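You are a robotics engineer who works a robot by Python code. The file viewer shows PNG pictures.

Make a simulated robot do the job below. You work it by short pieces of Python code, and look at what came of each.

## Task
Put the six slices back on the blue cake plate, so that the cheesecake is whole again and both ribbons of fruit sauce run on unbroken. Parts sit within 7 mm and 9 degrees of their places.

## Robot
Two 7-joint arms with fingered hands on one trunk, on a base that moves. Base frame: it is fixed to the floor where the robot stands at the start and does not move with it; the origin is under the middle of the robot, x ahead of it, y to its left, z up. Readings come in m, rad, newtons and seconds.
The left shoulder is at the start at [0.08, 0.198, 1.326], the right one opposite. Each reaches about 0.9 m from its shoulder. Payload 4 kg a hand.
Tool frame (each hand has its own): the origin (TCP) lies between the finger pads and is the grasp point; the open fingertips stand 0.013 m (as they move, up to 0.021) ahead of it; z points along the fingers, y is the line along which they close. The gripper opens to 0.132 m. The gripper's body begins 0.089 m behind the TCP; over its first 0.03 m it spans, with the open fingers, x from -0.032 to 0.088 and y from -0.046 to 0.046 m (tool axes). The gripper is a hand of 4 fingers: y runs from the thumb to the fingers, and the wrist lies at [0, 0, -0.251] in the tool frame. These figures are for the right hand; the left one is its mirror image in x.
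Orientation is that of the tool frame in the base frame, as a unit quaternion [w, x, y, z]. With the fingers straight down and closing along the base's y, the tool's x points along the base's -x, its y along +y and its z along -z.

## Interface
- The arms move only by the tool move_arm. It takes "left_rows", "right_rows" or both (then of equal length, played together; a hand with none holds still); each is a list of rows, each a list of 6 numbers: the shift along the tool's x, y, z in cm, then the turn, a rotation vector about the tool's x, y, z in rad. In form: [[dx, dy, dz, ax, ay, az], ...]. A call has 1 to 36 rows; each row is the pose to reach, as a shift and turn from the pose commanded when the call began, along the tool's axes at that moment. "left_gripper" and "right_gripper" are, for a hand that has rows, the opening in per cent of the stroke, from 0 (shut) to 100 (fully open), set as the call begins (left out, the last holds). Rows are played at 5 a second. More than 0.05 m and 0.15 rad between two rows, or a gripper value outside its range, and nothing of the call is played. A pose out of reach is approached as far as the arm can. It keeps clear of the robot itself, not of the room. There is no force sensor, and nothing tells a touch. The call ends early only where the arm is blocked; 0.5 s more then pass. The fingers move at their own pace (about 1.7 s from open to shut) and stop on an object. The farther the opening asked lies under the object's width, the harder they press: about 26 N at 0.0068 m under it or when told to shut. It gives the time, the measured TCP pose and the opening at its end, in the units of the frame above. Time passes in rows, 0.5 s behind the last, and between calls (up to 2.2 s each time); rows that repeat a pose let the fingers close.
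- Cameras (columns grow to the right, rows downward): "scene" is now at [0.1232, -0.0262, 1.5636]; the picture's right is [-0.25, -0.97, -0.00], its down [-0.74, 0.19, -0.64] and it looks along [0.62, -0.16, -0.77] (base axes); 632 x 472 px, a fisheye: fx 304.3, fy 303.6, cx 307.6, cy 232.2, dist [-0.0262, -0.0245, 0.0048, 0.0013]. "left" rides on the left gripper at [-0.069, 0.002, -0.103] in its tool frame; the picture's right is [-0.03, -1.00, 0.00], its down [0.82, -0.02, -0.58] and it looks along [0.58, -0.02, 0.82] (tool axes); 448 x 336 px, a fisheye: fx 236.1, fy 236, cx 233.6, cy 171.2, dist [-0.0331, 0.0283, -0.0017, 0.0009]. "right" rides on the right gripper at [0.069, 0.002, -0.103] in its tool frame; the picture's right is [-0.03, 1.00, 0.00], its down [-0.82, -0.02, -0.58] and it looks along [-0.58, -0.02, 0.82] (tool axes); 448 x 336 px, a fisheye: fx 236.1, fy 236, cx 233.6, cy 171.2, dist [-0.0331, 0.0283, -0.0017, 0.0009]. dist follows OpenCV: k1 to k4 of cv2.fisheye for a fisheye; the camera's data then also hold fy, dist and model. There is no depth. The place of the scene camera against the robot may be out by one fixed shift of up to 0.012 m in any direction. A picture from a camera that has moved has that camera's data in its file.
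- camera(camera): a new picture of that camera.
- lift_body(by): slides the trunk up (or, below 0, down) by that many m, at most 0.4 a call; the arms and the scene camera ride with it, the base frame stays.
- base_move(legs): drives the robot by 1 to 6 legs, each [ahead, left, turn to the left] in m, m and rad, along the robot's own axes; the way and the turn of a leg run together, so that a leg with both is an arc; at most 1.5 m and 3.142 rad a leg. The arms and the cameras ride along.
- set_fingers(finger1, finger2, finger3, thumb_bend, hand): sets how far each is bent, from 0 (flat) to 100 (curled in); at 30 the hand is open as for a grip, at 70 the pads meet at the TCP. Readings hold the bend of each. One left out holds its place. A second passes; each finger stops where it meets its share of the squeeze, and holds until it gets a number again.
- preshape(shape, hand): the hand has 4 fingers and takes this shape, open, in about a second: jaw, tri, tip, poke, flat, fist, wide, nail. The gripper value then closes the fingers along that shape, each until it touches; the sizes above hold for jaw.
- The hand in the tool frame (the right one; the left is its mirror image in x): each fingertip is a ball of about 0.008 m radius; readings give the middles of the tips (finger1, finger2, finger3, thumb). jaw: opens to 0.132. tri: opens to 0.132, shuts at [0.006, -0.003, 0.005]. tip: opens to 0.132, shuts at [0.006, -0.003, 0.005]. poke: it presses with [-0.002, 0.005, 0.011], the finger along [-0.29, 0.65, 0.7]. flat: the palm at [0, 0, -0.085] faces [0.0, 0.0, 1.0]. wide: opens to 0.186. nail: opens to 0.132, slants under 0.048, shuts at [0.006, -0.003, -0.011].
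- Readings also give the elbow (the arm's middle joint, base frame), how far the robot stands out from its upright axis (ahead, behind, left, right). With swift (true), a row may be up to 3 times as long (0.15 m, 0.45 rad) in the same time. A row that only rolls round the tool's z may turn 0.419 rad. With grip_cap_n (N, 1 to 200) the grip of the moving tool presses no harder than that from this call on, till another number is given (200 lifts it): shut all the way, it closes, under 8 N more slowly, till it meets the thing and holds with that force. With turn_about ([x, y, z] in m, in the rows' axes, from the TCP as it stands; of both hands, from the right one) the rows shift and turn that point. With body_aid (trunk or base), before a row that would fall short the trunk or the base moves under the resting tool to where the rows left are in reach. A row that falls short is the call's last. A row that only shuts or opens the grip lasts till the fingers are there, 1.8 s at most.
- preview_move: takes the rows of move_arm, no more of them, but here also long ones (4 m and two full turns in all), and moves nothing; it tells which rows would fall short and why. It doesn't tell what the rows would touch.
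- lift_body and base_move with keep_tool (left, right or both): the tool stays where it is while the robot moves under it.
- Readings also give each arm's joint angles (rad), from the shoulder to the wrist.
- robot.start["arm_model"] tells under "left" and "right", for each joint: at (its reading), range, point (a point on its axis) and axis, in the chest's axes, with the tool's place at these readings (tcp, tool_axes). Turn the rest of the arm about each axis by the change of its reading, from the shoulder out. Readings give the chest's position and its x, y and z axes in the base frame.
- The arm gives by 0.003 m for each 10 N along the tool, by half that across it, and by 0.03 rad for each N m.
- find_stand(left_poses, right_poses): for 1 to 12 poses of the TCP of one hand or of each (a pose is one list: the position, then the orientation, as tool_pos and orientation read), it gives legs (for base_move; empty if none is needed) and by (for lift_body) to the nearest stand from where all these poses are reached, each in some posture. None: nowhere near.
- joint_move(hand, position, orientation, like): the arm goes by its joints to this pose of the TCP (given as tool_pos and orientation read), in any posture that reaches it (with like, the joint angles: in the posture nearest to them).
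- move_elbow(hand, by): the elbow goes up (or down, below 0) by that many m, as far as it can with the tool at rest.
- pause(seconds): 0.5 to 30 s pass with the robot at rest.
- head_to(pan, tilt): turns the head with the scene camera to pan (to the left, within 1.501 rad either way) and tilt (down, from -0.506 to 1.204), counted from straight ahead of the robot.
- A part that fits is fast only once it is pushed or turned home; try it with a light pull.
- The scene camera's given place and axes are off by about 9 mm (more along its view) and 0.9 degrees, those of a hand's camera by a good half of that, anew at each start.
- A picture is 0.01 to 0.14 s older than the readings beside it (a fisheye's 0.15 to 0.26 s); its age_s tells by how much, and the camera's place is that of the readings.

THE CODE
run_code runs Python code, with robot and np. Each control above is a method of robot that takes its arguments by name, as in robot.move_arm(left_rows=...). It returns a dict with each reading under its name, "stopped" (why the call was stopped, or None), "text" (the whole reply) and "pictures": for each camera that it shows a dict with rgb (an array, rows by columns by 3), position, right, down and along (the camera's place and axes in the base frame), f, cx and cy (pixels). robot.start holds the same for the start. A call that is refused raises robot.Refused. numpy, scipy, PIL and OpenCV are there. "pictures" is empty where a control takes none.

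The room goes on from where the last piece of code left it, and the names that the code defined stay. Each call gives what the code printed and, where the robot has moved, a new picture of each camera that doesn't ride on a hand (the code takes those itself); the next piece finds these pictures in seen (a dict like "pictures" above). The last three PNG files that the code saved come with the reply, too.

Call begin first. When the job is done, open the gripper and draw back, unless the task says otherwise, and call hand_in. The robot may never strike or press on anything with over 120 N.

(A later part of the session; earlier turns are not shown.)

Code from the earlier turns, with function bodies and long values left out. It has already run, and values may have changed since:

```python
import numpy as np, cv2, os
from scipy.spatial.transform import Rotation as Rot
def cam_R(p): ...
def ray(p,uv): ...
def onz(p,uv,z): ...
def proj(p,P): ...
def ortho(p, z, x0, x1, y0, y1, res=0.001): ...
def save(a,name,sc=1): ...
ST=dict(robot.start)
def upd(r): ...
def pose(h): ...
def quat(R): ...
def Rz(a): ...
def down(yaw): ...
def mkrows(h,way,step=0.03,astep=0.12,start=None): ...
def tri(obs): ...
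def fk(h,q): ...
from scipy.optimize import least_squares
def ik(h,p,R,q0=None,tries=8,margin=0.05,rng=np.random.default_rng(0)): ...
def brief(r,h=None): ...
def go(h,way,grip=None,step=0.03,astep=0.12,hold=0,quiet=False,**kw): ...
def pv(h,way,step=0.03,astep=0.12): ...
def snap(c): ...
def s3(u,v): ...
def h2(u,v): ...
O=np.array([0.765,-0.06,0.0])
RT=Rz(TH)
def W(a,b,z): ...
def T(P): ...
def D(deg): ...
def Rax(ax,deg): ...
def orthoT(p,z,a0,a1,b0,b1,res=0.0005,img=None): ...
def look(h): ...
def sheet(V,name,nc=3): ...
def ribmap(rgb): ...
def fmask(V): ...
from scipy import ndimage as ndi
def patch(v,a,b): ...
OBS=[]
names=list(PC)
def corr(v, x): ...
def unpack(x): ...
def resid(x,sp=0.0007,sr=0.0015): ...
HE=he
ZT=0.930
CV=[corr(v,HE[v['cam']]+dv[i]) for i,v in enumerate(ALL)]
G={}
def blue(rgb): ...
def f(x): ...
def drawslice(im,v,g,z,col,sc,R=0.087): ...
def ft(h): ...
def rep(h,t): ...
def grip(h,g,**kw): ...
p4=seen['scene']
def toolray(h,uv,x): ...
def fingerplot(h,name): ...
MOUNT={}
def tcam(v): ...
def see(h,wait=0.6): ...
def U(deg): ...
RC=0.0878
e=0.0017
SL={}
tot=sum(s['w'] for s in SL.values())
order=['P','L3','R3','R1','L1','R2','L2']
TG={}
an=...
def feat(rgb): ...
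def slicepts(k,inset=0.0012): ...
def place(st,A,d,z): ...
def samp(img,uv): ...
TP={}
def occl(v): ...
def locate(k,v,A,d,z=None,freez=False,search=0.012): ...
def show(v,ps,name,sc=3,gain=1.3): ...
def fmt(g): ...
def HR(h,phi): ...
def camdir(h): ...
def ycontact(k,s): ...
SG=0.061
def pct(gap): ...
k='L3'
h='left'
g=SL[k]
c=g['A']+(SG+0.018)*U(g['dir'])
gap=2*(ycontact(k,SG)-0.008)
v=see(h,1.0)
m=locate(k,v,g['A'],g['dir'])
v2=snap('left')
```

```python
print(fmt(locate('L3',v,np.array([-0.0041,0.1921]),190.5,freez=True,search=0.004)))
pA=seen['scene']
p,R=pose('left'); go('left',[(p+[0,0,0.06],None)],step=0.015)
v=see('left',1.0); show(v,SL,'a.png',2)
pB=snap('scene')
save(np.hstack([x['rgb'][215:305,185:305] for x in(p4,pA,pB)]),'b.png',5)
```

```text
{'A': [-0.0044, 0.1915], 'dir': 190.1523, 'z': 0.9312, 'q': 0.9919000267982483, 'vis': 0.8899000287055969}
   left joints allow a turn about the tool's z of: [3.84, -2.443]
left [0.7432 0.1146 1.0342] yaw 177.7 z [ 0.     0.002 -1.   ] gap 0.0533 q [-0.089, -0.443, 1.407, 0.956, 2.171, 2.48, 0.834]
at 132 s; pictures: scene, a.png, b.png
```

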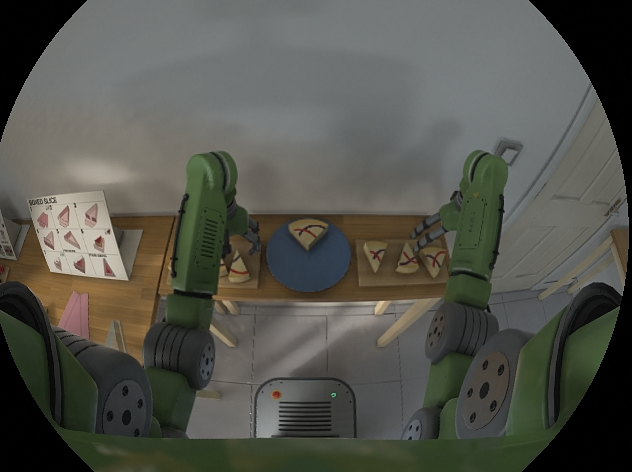

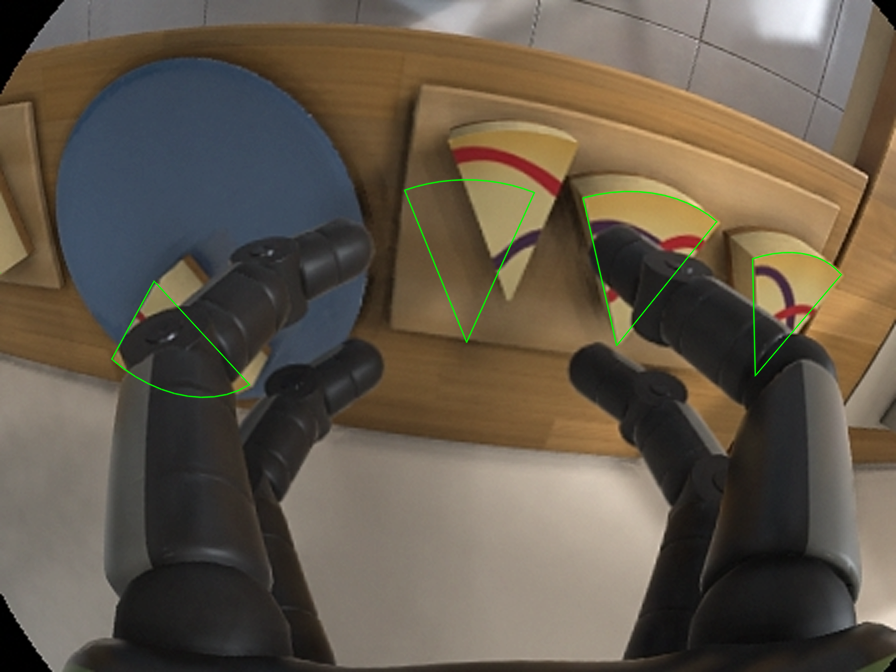

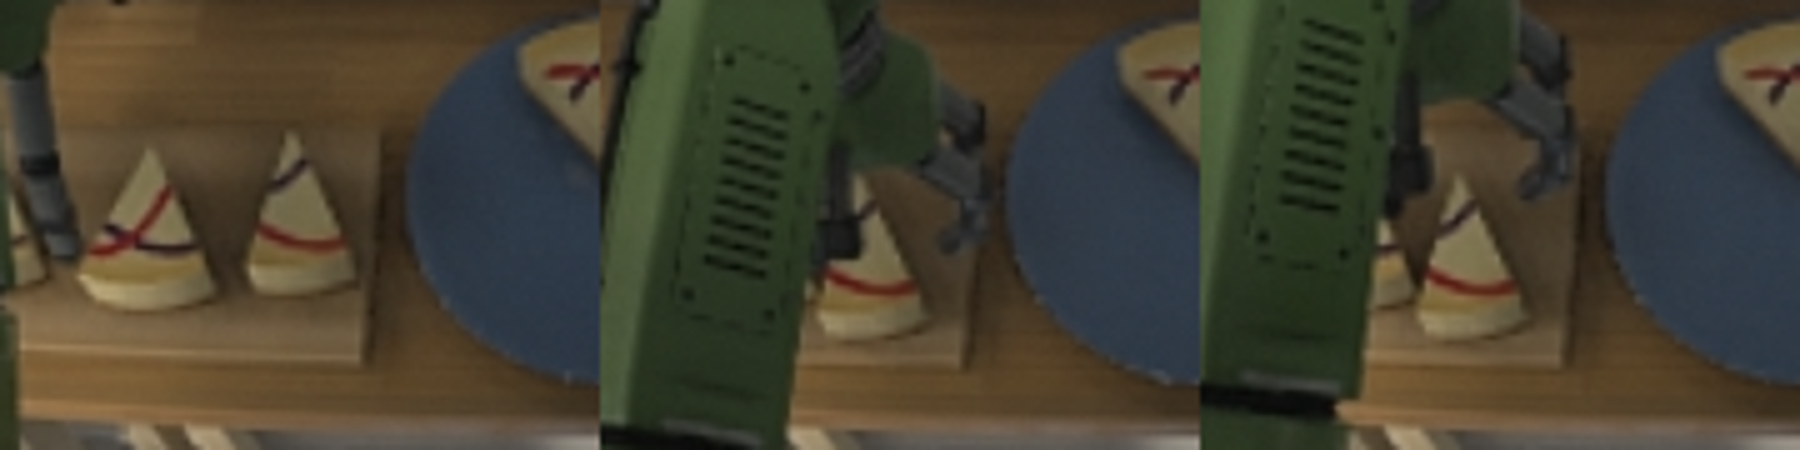

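```python
CUR={k:dict(A=SL[k]['A'].copy(),dir=SL[k]['dir']) for k in SL}
m=locate('L3',v,np.array([-0.0041,0.1921]),190.5,search=0.004); print(fmt(m)); CUR['L3']=m
def sd2(k,g,q):
    u=U(g['dir']); d=q-g['A']; s=d@u; t=abs(d@np.array([-u[1],u[0]])); hh=np.radians(SL[k]['w']/2); e=np.array([np.cos(hh),np.sin(hh)])
    pt=np.c_[s,t]; l=np.clip(pt@e,0,RC); de=np.linalg.norm(pt-l[:,None]*e,axis=1); r=np.hypot(s,t); ins=np.arctan2(t,s)<hh
    return np.where(ins,np.where(r<RC,-np.minimum(de,RC-r),r-RC),de)
def sd3(k,g,P):
    a=sd2(k,g,P[:,:2]); b=P[:,2]-ZT; return np.where((a>0)&(b>0),np.hypot(a,b),np.maximum(a,b))
def fingerpts(gap):
    yb=gap/2+0.008; f=np.interp(gap,[0,0.05,0.09,0.132],[1.15,1,0.6,0.0]); pts=[]; rad=[]
    for x in(0.018,-0.018):
        for sg in(1,-1):
            n=np.array([[x,sg*yb,0.005],[x,sg*(yb+0.016*f),-0.010-0.006*max(0,1-f)],[x,sg*np.interp(gap,[0,0.05,0.132],[0.052,0.066,0.072]),-0.037]]); rr=[0.008,0.010,0.011]
            for i in range(2):
                for t in np.linspace(0,1,7): pts.append(n[i]*(1-t)+n[i+1]*t); rad.append(rr[i]*(1-t)+rr[i+1]*t)
    return np.array(pts),np.array(rad)
def clear(pT,R,gap,cur=None):
    cur=CUR if cur is None else cur
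    pts,rad=fingerpts(gap); P=np.array(pT)+pts@(RT.T@R).T; out={}
    for k,g in cur.items():
        d=(sd3(k,g,P)-rad).min()
        if d<0.03: out[k]=round(float(d)*1000,1)
    out['wall_a']=round(float((P[:,0]+rad).max()),3); return out
g=CUR['L3']
for s in(0.061,0.066,0.069,0.072,0.075):
  for dep in(0.010,0.014):
    gap=2*(ycontact('L3',s)-0.008); c=g['A']+(s+0.018)*U(g['dir'])
    print(s,dep,clear([*c,ZT-dep+0.005],HR('left',g['dir']),gap+0.008))
for k,h in(('L2','left'),('L1','left'),('R1','right'),('R2','right'),('R3','right')):
    g=CUR[k]; gap=2*(ycontact(k,SG)-0.008); c=g['A']+(SG+0.018)*U(g['dir']); print(k,clear([*c,ZT-0.012+0.005],HR(h,g['dir']),gap+0.010))
```

```text
{'A': [-0.0026, 0.193], 'dir': 190.2266, 'z': 0.93, 'q': 0.9947999715805054, 'vis': 1.0}
0.061 0.01 {'L2': -7.5, 'L3': 3.8, 'wall_a': -0.04}
0.061 0.014 {'L2': -8.5, 'L3': 3.8, 'wall_a': -0.04}
0.066 0.01 {'L2': -3.0, 'L3': 3.8, 'wall_a': -0.045}
0.066 0.014 {'L2': -4.1, 'L3': 3.8, 'wall_a': -0.045}
0.069 0.01 {'L2': -0.3, 'L3': 3.8, 'wall_a': -0.048}
0.069 0.014 {'L2': -1.2, 'L3': 3.8, 'wall_a': -0.048}
0.072 0.01 {'L2': 2.6, 'L3': 3.8, 'wall_a': -0.051}
0.072 0.014 {'L2': 1.7, 'L3': 3.8, 'wall_a': -0.051}
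0.075 0.01 {'L2': 5.4, 'L3': 3.8, 'wall_a': -0.054}
0.075 0.014 {'L2': 4.6, 'L3': 3.8, 'wall_a': -0.054}
L2 {'L1': 2.7, 'L2': 4.5, 'L3': -11.7, 'wall_a': -0.032}
L1 {'L1': 4.5, 'L2': 2.4, 'wall_a': -0.023}
R1 {'R1': 4.6, 'R2': 13.8, 'wall_a': 0.047}
R2 {'R1': 12.6, 'R2': 4.7, 'R3': 0.9, 'wall_a': -0.022}
R3 {'R2': 0.8, 'R3': 4.4, 'wall_a': 0.025}
at 132 s; pictures: none, as the robot has not moved
```

```python
def grasp_pose(k,h,g,s,dep):
    c=g['A']+(s+0.018)*U(g['dir']); return W(*c,ZT-dep+0.005),HR(h,g['dir'])
def intool(g,h,v=None):
    p,R=pose(h) if v is None else v['tool']; pT=T(p); x=RT.T@R[:,0]*(1 if h=='right' else -1); phi=np.degrees(np.arctan2(x[1],x[0])); u=U(phi); d=g['A']-pT[:2]
    return dict(s=-(d@u)-0.018,t=d@np.array([-u[1],u[0]]),ang=(g['dir']-phi+180)%360-180,dz=g.get('z',ZT)-pT[2])
def hover(k,h,s,margin=0.008,z=0.962,via=None):
    gap=2*(ycontact(k,s)-0.008); P,R=grasp_pose(k,h,CUR[k],s,0)
    way=(via or [])+[(np.r_[P[:2],max(z,1.0)],R),(np.r_[P[:2],z],R)]
    go(h,way,grip=pct(gap+margin),step=0.025,quiet=True)
    v=see(h,1.0); m=locate(k,v,CUR[k]['A'],CUR[k]['dir'],search=0.006); print('seen',fmt(m),'shift',(m['A']-CUR[k]['A']).round(4),fmt(intool(m,h))); return v,m
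k='L3';h='left'; s=0.072
v,m=hover(k,h,s); show(v,{k:m,'L2':CUR['L2']},'a.png',2)
if m['q']>0.97 and np.linalg.norm(m['A']-CUR[k]['A'])<0.005:
    CUR[k]=m; P,R=grasp_pose(k,h,m,s,0.012)
    go(h,[(P+[0,0,0.022],R),(P,R)],step=0.008)
    v=see(h); m=locate(k,v,m['A'],m['dir'],search=0.004,freez=True); print(fmt(m),fmt(intool(m,h))); show(v,{k:m,'L2':CUR['L2']},'b.png',3)
```

```text
seen {'A': [-0.0028, 0.1913], 'dir': 189.4605, 'z': 0.93, 'q': 0.9940000176429749, 'vis': 1.0} shift [-0.0002 -0.0017] {'s': 0.0704, 't': 0.0, 'ang': -0.6808, 'dz': -0.0295}
   left joints allow a turn about the tool's z of: [4.189, -2.094]
left [0.7071 0.1304 0.9228] yaw 178.9 z [-0.    -0.002 -1.   ] gap 0.0588 q [-0.068, -0.524, 1.115, 1.122, 2.414, 2.122, 1.075]
{'A': [-0.0049, 0.1911], 'dir': 189.7491, 'z': 0.9307, 'q': 0.9811999797821045, 'vis': 1.0} {'s': 0.0705, 't': -0.0005, 'ang': 0.2951, 'dz': 0.008}
at 137 s; pictures: scene, a.png, b.png
```

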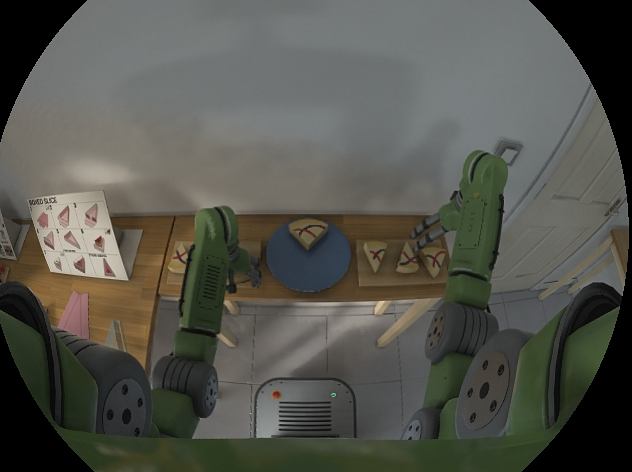

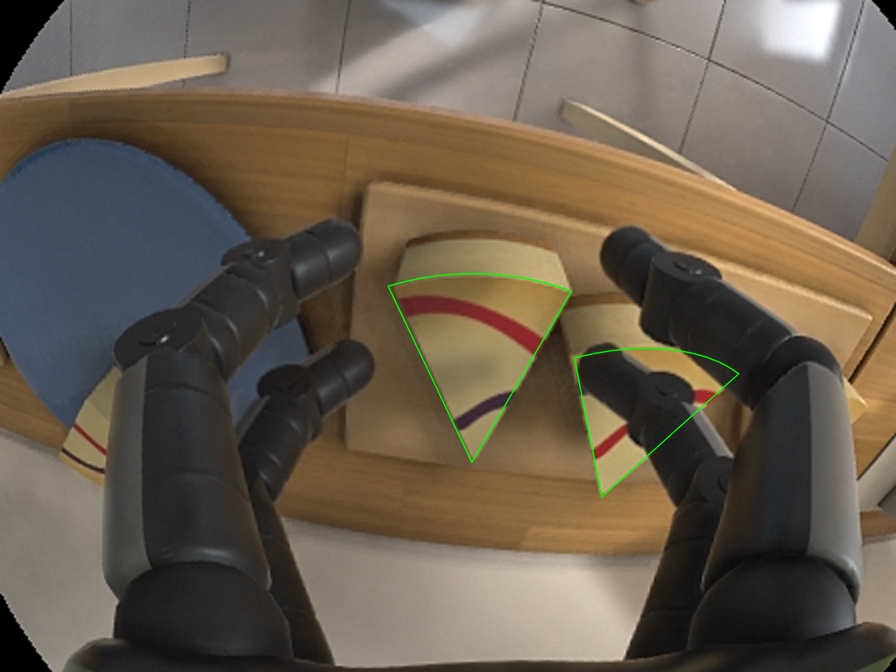

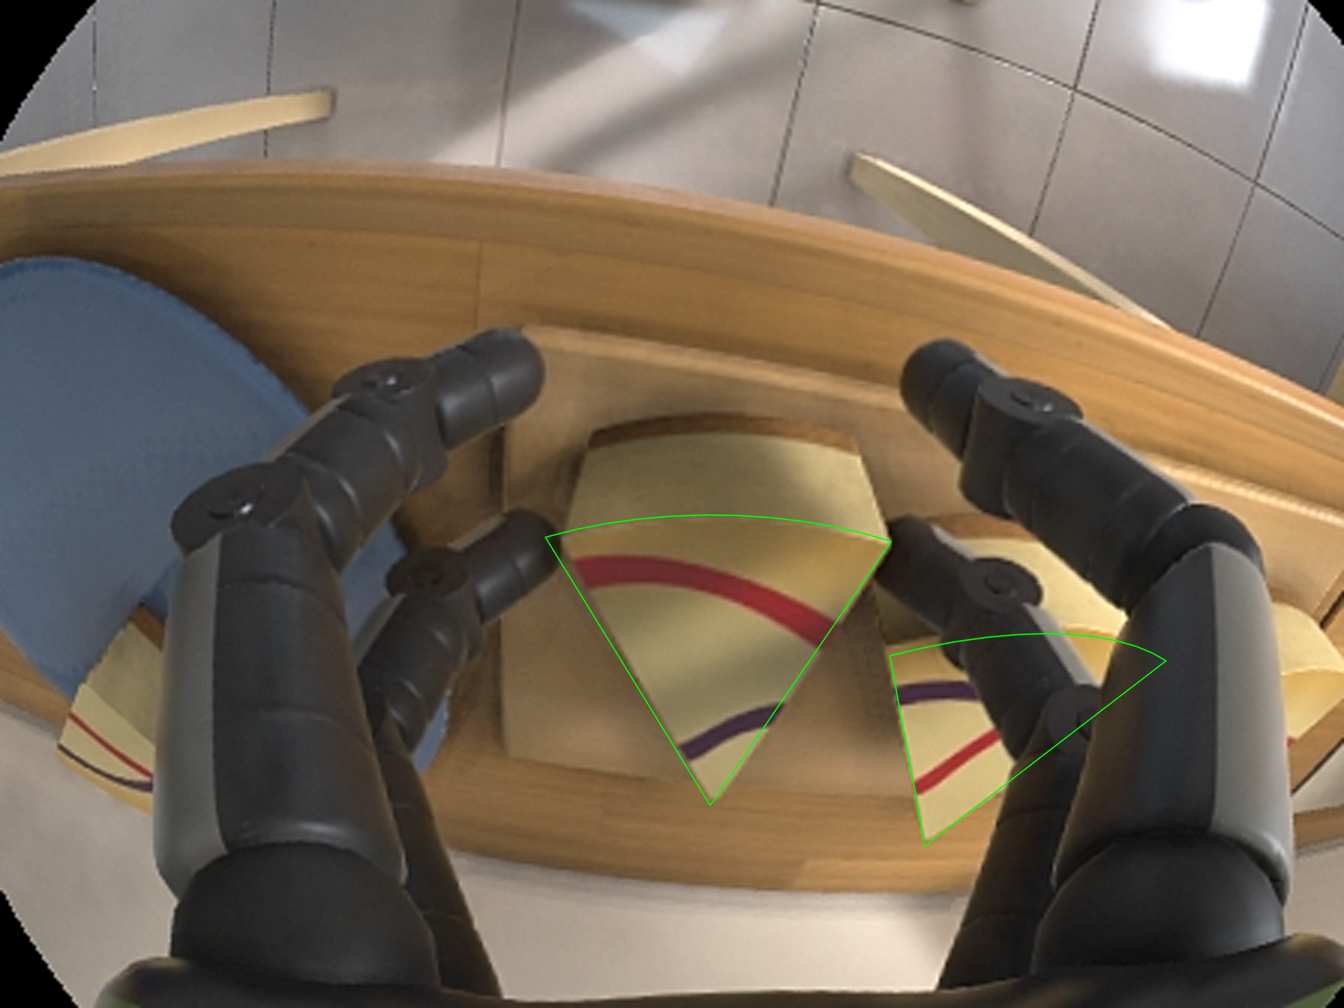

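```python
r=grip(h,0,grip_cap_n=10); upd(robot.pause(seconds=0.8)); print(ST['left_finger_gap'],ST['left_bend'],ft(h).tolist())
v=see(h); m=locate(k,v,m['A'],m['dir'],search=0.006,freez=True); print(fmt(m),fmt(intool(m,h))); show(v,{k:m,'L2':CUR['L2']},'a.png',2)
p,R=pose(h); go(h,[(p+[0,0,0.012],None)],step=0.004)
v=see(h); m2=locate(k,v,m['A'],m['dir'],z=m['z']+0.012,search=0.006,freez=True); print(fmt(m2),fmt(intool(m2,h)),ft(h).tolist()); show(v,{k:m2,'L2':CUR['L2']},'b.png',2)
```

```text
0.0126 [71.0, 59.0, 59.0, 71.0] [[-0.0182, 0.0062, 0.0037], [0.0186, 0.0265, 0.004], [0.0176, -0.0259, 0.0051], [-0.0177, -0.005, 0.0046]]
{'A': [-0.0042, 0.1903], 'dir': 191.272, 'z': 0.9304, 'q': 0.9456999897956848, 'vis': 0.8769000172615051} {'s': 0.0711, 't': 0.0005, 'ang': 1.8182, 'dz': 0.008}
   left joints allow a turn about the tool's z of: [4.189, -2.094]
left [0.7071 0.1311 0.9357] yaw 178.9 z [-0.    -0.002 -1.   ] gap 0.0126 q [-0.068, -0.538, 1.148, 1.131, 2.389, 2.162, 1.051]
{'A': [-0.0048, 0.1904], 'dir': 194.0512, 'z': 0.9438, 'q': 0.8659999966621399, 'vis': 0.8291000127792358} {'s': 0.0701, 't': 0.0012, 'ang': 4.5973, 'dz': 0.008} [[-0.0182, 0.0062, 0.0037], [0.0186, 0.0265, 0.004], [0.0176, -0.0259, 0.0051], [-0.0177, -0.005, 0.0046]]
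at 146 s; pictures: scene, a.png, b.png
```

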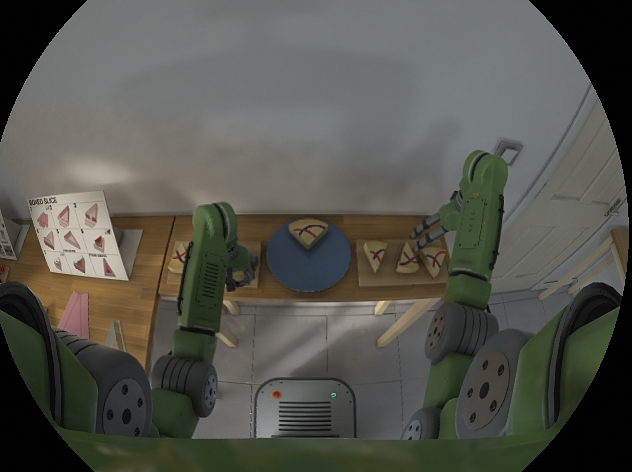

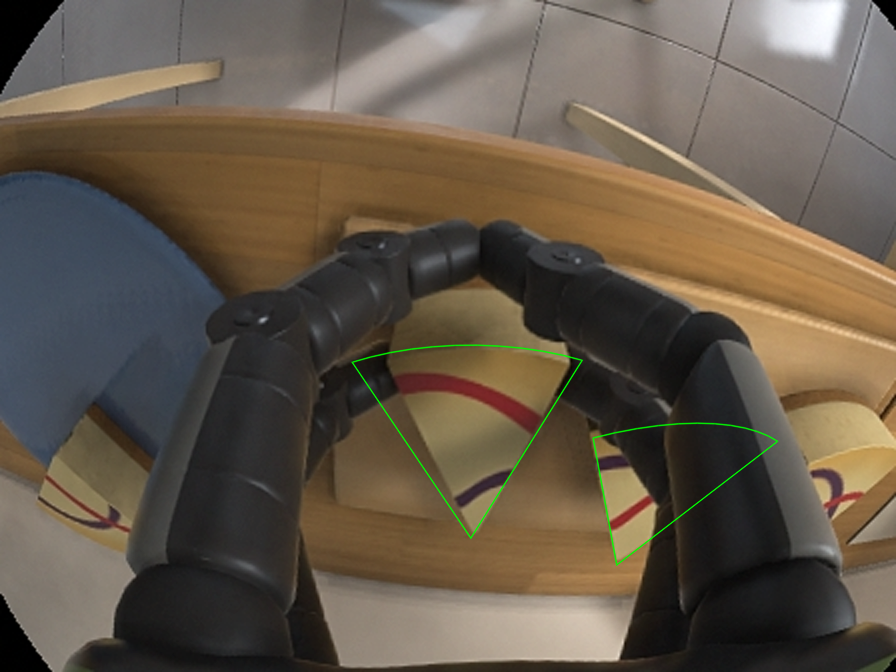

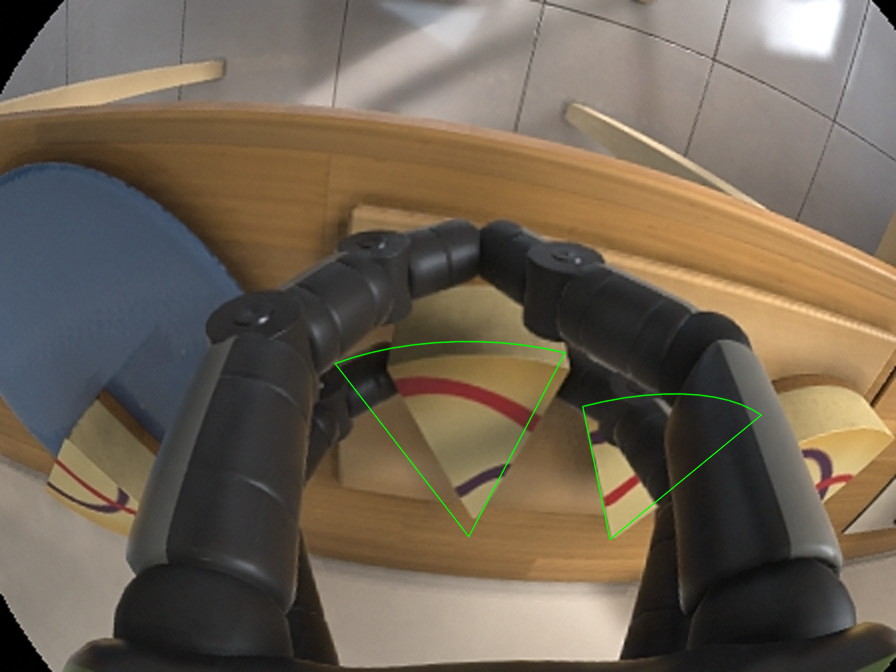

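```python
def samp(img,uv): return np.stack([ndi.map_coordinates(img[...,c],[uv[:,1],uv[:,0]],order=1,mode='nearest',output=np.float64) for c in range(img.shape[2])],1)
def locate(k,v,A,d,z=None,freez=False,search=0.012,tilt=False):
    z=ZT if z is None else z; st,tp,_=TP[k]; F=feat(v['rgb']); oc=occl(v); s0=0.055
    def ev(x,sub=slice(None)):
        zz=x[3] if len(x)>3 else z
        if len(x)>4: zz=zz+(st[sub,0]-s0)*np.tan(np.radians(x[4]))
        s_=st[sub].copy()
        if len(x)>4: s_[:,0]=s0+(s_[:,0]-s0)*np.cos(np.radians(x[4]))
        return proj(v,place(s_,x[:2]-s0*U(x[2]),x[2],zz))
    def wts(uv): return (samp(oc,uv)[:,0]<0.1)&(uv[:,0]>1)&(uv[:,0]<446)&(uv[:,1]>1)&(uv[:,1]<334)
    c0=np.array(A)+s0*U(d); best=None; sub=slice(None,None,5)
    for da in np.arange(-search,search+1e-6,0.002):
        for db in np.arange(-search,search+1e-6,0.002):
            for dd in(-8,-4,0,4,8):
                x=np.r_[c0+[da,db],d+dd]; uv=ev(x,sub); f=samp(F,uv); w=wts(uv)[:,None]; sc=(w*(2*f*tp[sub]-f*f)).sum()
                if best is None or sc>best[0]: best=(sc,x)
    x=best[1]
    if freez or tilt: x=np.r_[x,z]
    if tilt: x=np.r_[x,0]
    for it in range(2):
        w=wts(ev(x))[:,None]; sc=np.array([0.001,0.001,1,0.001,1])[:len(x)]; xb=x.copy()
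        s=least_squares(lambda y:(w*(samp(F,ev(xb+(y-100)*sc))-tp)).ravel(),np.full(len(x),100.),diff_step=1e-3); x=xb+(s.x-100)*sc
    f=samp(F,ev(x))*w; q=(f*tp).sum()/np.sqrt((f*f).sum()*((tp*w)**2).sum()+1e-9)
    o=dict(A=x[:2]-s0*U(x[2]),dir=x[2]%360,z=x[3] if len(x)>3 else z,q=float(q),vis=float((tp*w).sum()/tp.sum()))
    if tilt: o['tilt']=x[4]
    return o
for tl in(False,True):
    m2=locate(k,v,m['A'],190,z=0.935,search=0.008,freez=True,tilt=tl); print(fmt(m2),fmt(intool(m2,h)))
show(v,{k:m2,'L2':CUR['L2']},'b.png',3)
for kk in('L1','L2'): print(kk,fmt(locate(kk,v,CUR[kk]['A'],CUR[kk]['dir'],search=0.004,freez=True)),fmt(CUR[kk]))
```

```text
{'A': [0.0131, 0.1946], 'dir': 189.3062, 'z': 0.9257, 'q': 0.9848, 'vis': 0.9871} {'s': 0.0884, 't': 0.0, 'ang': -0.1476, 'dz': -0.0101}
{'A': [0.0194, 0.1964], 'dir': 190.3567, 'z': 0.9188, 'q': 0.9929, 'vis': 1.0, 'tilt': -4.2222} {'s': 0.095, 't': -0.0008, 'ang': 0.9029, 'dz': -0.017}
L1 {'A': [0.0278, 0.3788], 'dir': 184.8261, 'z': 0.9231, 'q': 0.9477, 'vis': 0.7591} {'A': [0.0199, 0.3654], 'dir': 185.9096}
L2 {'A': [0.0127, 0.2579], 'dir': 184.0487, 'z': 0.9308, 'q': 0.9923, 'vis': 0.1699} {'A': [0.013, 0.2582], 'dir': 184.2445}
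at 146 s; pictures: b.png
```

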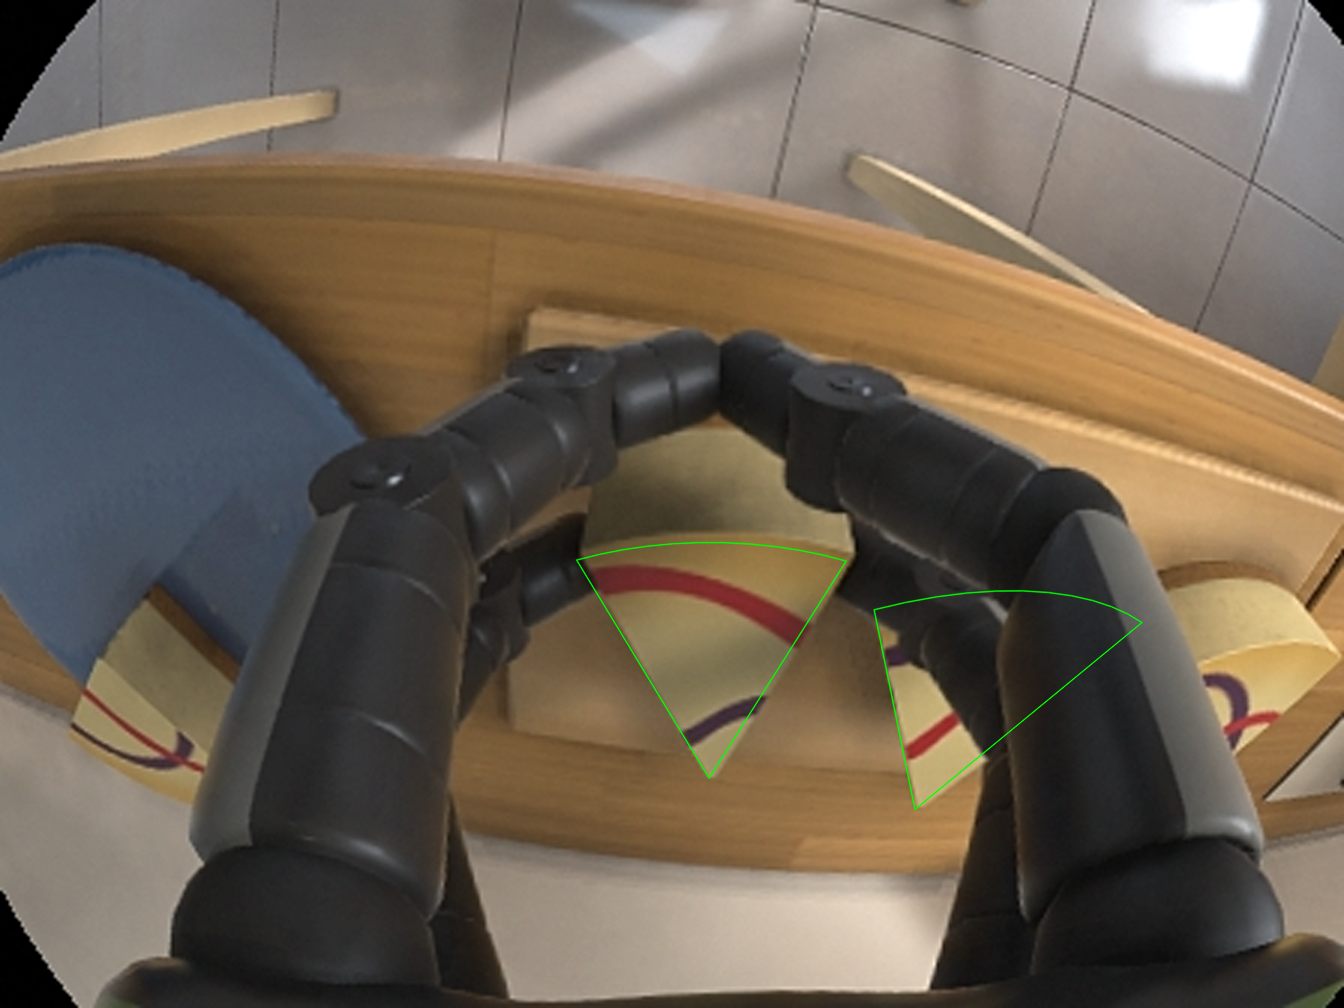

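```python
vheld=v
p,R=pose(h); go(h,[(p-[0,0,0.012],None)],step=0.004)
va=see(h)
grip(h,pct(0.060)); v=see(h,1.5); print(ft(h).tolist())
m2=locate(k,v,CUR[k]['A'],190,search=0.008); print(fmt(m2),fmt(intool(m2,h)))
m3=locate(k,v,CUR[k]['A'],190,search=0.008,freez=True); print(fmt(m3),fmt(intool(m3,h)))
show(va,{k:m2,'L2':CUR['L2']},'a.png',3); show(v,{k:m2,'L2':CUR['L2']},'b.png',3)
```

```text
left joints allow a turn about the tool's z of: [4.189, -2.094]
left [0.7067 0.1296 0.9223] yaw 178.9 z [-0.    -0.002 -1.   ] gap 0.0126 q [-0.07, -0.52, 1.108, 1.124, 2.414, 2.122, 1.077]
[[-0.0175, 0.0378, 0.0052], [0.0184, 0.0378, 0.0049], [0.0187, -0.0378, 0.0056], [-0.0187, -0.0374, 0.0061]]
{'A': [-0.0037, 0.1904], 'dir': 189.6399, 'z': 0.93, 'q': 0.9442, 'vis': 1.0} {'s': 0.0711, 't': 0.0008, 'ang': 0.186, 'dz': 0.0072}
{'A': [0.0001, 0.1911], 'dir': 188.3758, 'z': 0.9262, 'q': 0.9587, 'vis': 1.0} {'s': 0.0749, 't': 0.0007, 'ang': -1.0781, 'dz': 0.0034}
at 152 s; pictures: scene, a.png, b.png
```

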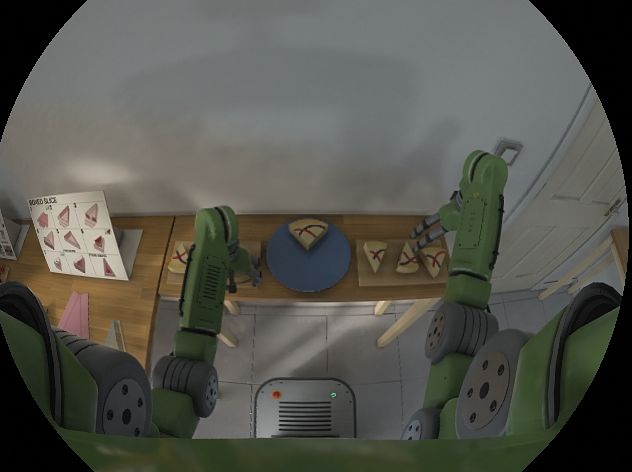

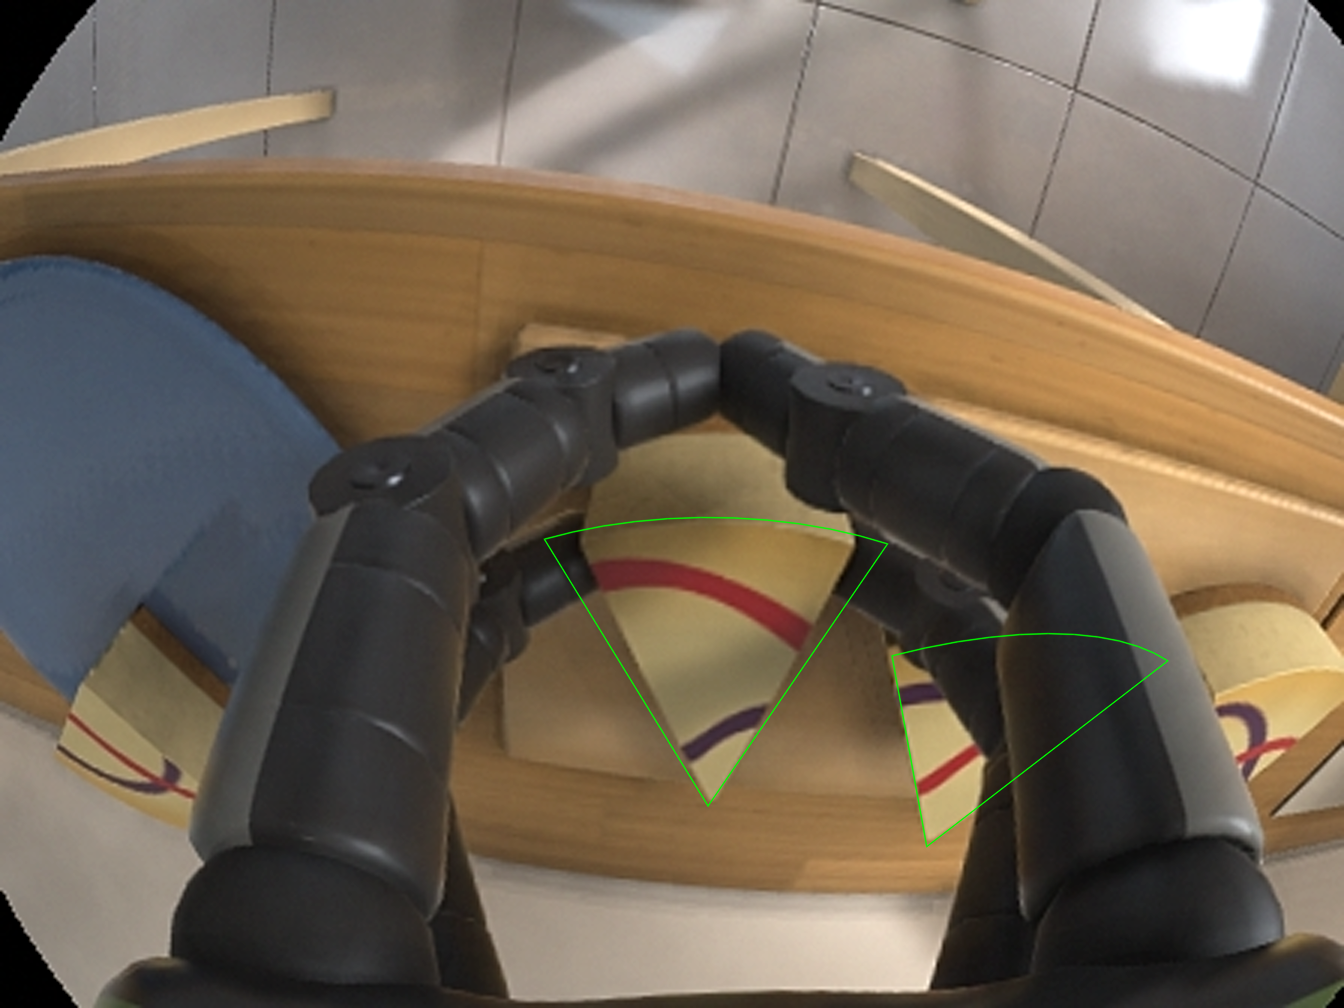

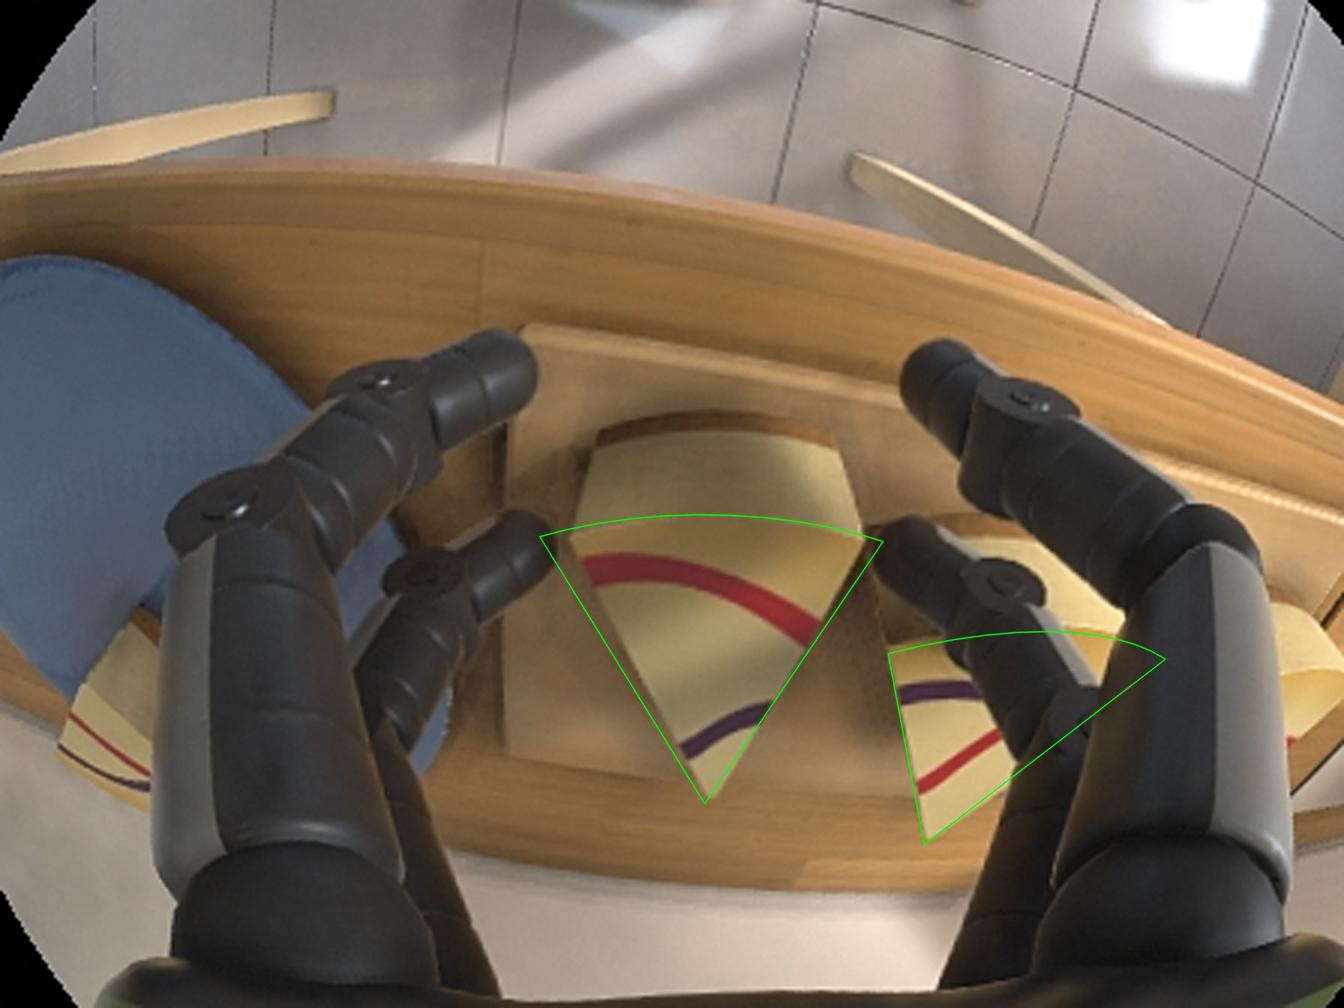

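```python
rowsim=[]
def strip(v): return orthoT(v,ZT,-0.105,0.01,0.135,0.235,0.00025)
rowsim.append(strip(v))
for t in(4,10,20):
    v=see(h,t); rowsim.append(strip(v))
save(np.clip(np.hstack(rowsim)*1.4,0,255).astype(np.uint8),'a.png'); show(v,{k:m2},'b.png',3)
```

```text
at 186 s; pictures: scene, a.png, b.png
```

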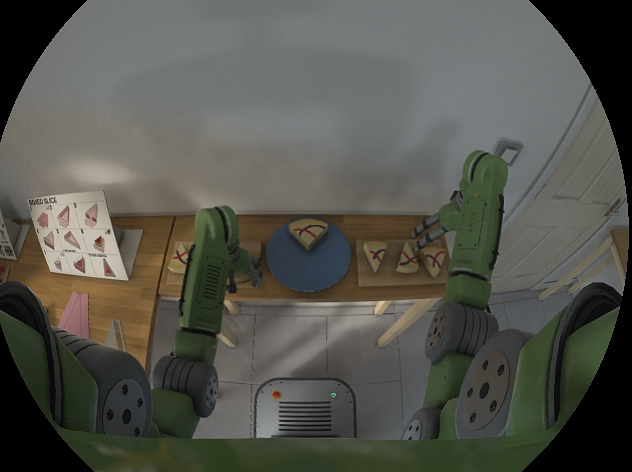

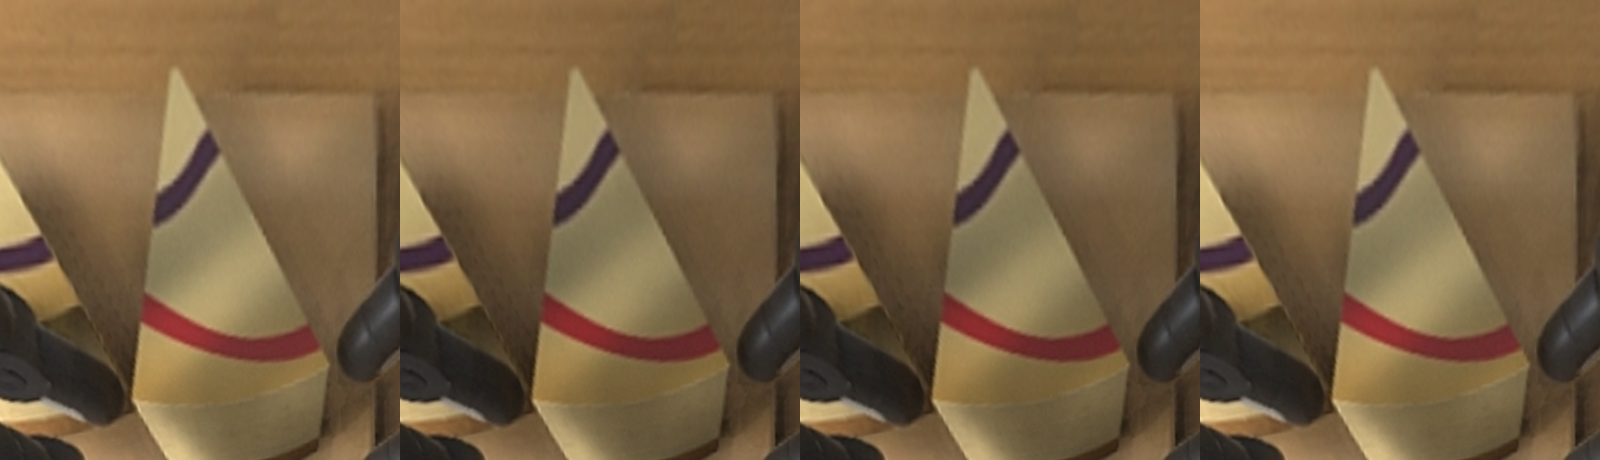

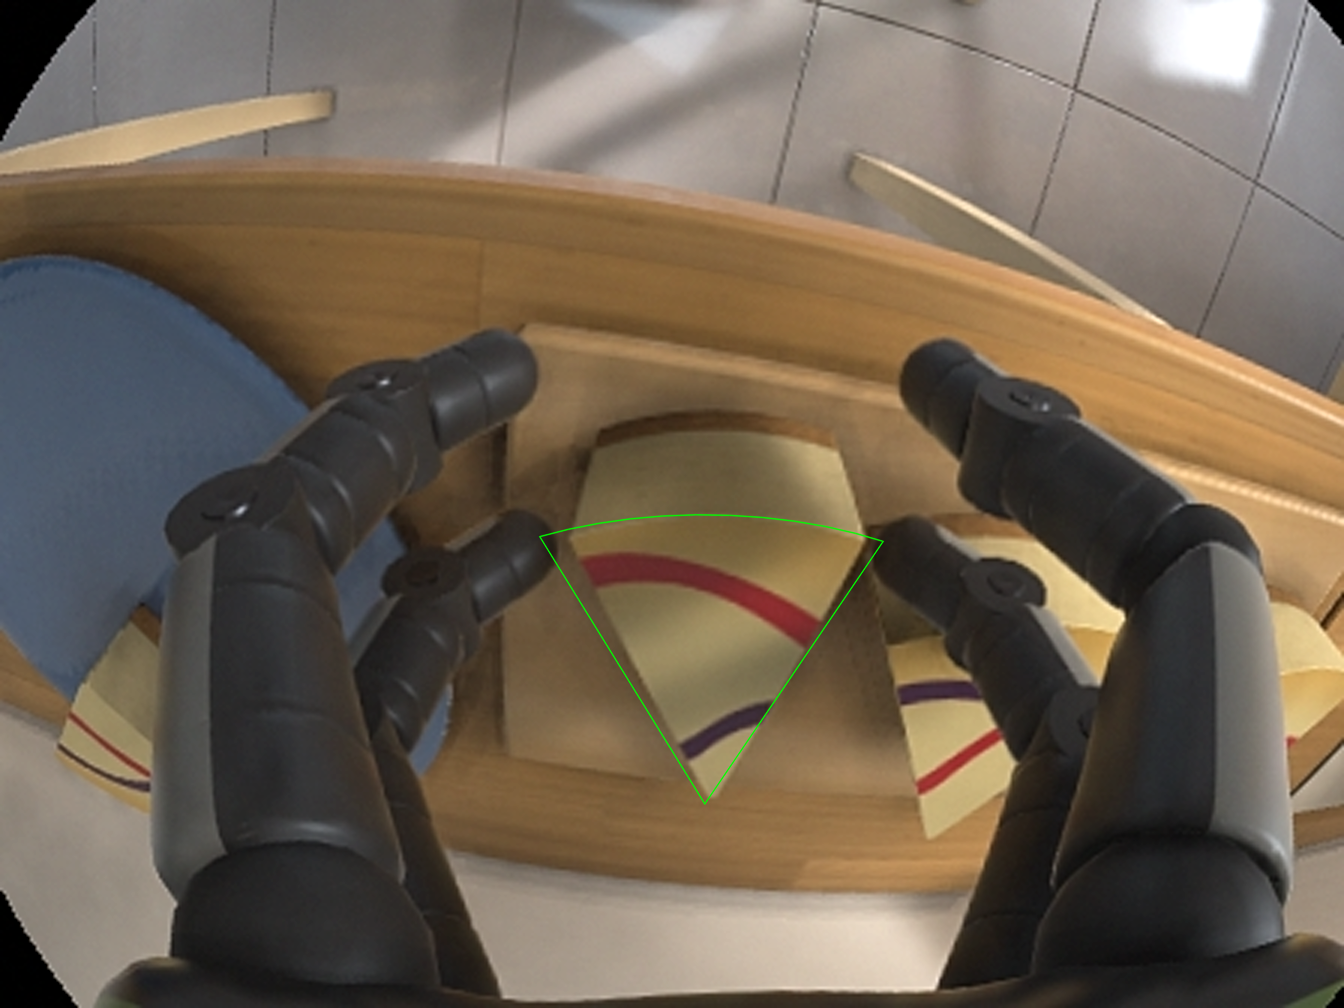

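```python
WS={k:1.0 for k in names}
def locate(k,v,A,d,z=None,free=(),search=0.006):
    z=ZT if z is None else z; st,tp,_=TP[k]; F=feat(v['rgb']); oc=occl(v); s0=0.055
    def ev(x,sub=slice(None)):
        s_=st[sub].copy(); zz=x[3]+(s_[:,0]-s0)*np.sin(np.radians(x[4])); s_[:,0]=s0+(s_[:,0]-s0)*np.cos(np.radians(x[4])); s_[:,1]*=x[5]
        return proj(v,place(s_,x[:2]-s0*U(x[2]),x[2],zz))
    def wts(uv): return (samp(oc,uv)[:,0]<0.1)&(uv[:,0]>1)&(uv[:,0]<446)&(uv[:,1]>1)&(uv[:,1]<334)
    c0=np.array(A)+s0*U(d); best=None; sub=slice(None,None,5)
    for da in np.arange(-search,search+1e-6,0.002):
        for db in np.arange(-search,search+1e-6,0.002):
            for dd in(-8,-4,0,4,8):
                x=np.r_[c0+[da,db],d+dd,z,0,WS[k]]; uv=ev(x,sub); f=samp(F,uv); w=wts(uv)[:,None]; sc=(w*(2*f*tp[sub]-f*f)).sum()
                if best is None or sc>best[0]: best=(sc,x)
    x=best[1]; idx=[0,1,2]+[i for n_,i in(('z',3),('tilt',4),('ws',5)) if n_ in free]; sc=np.array([0.001,0.001,1,0.001,1,0.02])[idx]
    for it in range(2):
        w=wts(ev(x))[:,None]; xb=x.copy()
        def mk(y): x=xb.copy(); x[idx]+=(y-100)*sc; return x
        s=least_squares(lambda y:(w*(samp(F,ev(mk(y)))-tp)).ravel(),np.full(len(idx),100.),diff_step=1e-3); x=mk(s.x)
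    f=samp(F,ev(x))*w; q=(f*tp).sum()/np.sqrt((f*f).sum()*((tp*w)**2).sum()+1e-9)
    return dict(A=x[:2]-s0*U(x[2]),dir=x[2]%360,z=x[3],tilt=x[4],ws=x[5],q=float(q),vis=float((tp*w).sum()/tp.sum()))
def outline(k,g):
    an=np.radians(np.linspace(-.5,.5,12)*SL[k]['w']); st=np.vstack([[0,0],RC*np.c_[np.cos(an),np.sin(an)]]); st[:,1]*=g.get('ws',WS[k])
    tl=np.radians(g.get('tilt',0)); zz=g.get('z',ZT)+(st[:,0]-0.055)*np.sin(tl); st[:,0]=0.055+(st[:,0]-0.055)*np.cos(tl); return place(st,g['A'],g['dir'],zz)
def show(v,ps,name,sc=2,gain=1.3):
    im=np.clip(cv2.resize(v['rgb'],None,fx=sc,fy=sc,interpolation=cv2.INTER_CUBIC)*gain,0,255).astype(np.uint8)
    for k,g in ps.items():
        uv=(proj(v,outline(k,g))+.5)*sc-.5; cv2.polylines(im,[(uv*16).astype(np.int32)],True,(0,255,0),1,cv2.LINE_AA,4)
    save(im,name)
print('held 10N',fmt(locate(k,va,m2['A'],190,free=('ws',))))
m=locate(k,v,m2['A'],190,free=('ws',)); print('free',fmt(m)); CUR[k]=m; WS[k]=m['ws']
r=grip(h,0,grip_cap_n=2)
for i in range(4):
    v=see(h,1.0); mm=locate(k,v,m['A'],190,free=('ws',),search=0.002); print(ST['clock'],ft(h)[:,1],fmt(mm))
show(v,{k:mm},'a.png',3)
```

```text
held 10N {'A': [-0.0038, 0.191], 'dir': 191.1738, 'z': 0.93, 'tilt': 0.0, 'ws': 0.8317, 'q': 0.9913, 'vis': 0.9574}
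free {'A': [-0.0042, 0.1913], 'dir': 190.2799, 'z': 0.93, 'tilt': 0.0, 'ws': 0.8764, 'q': 0.9891, 'vis': 1.0}
192.5 [ 0.0076  0.0279 -0.0308 -0.0049] {'A': [-0.0046, 0.1917], 'dir': 190.4278, 'z': 0.93, 'tilt': 0.0, 'ws': 0.9089, 'q': 0.9924, 'vis': 0.9873}
193.8 [ 0.0076  0.0279 -0.0308 -0.0049] {'A': [-0.0046, 0.1916], 'dir': 190.4279, 'z': 0.93, 'tilt': 0.0, 'ws': 0.9067, 'q': 0.9931, 'vis': 0.986}
195.1 [ 0.0076  0.0279 -0.0308 -0.0049] {'A': [-0.0046, 0.1917], 'dir': 190.3809, 'z': 0.93, 'tilt': 0.0, 'ws': 0.9022, 'q': 0.9906, 'vis': 0.9895}
196.4 [ 0.0076  0.0279 -0.0308 -0.0049] {'A': [-0.0046, 0.1917], 'dir': 190.4521, 'z': 0.93, 'tilt': 0.0, 'ws': 0.9079, 'q': 0.9925, 'vis': 0.9808}
at 196 s; pictures: scene, a.png
```

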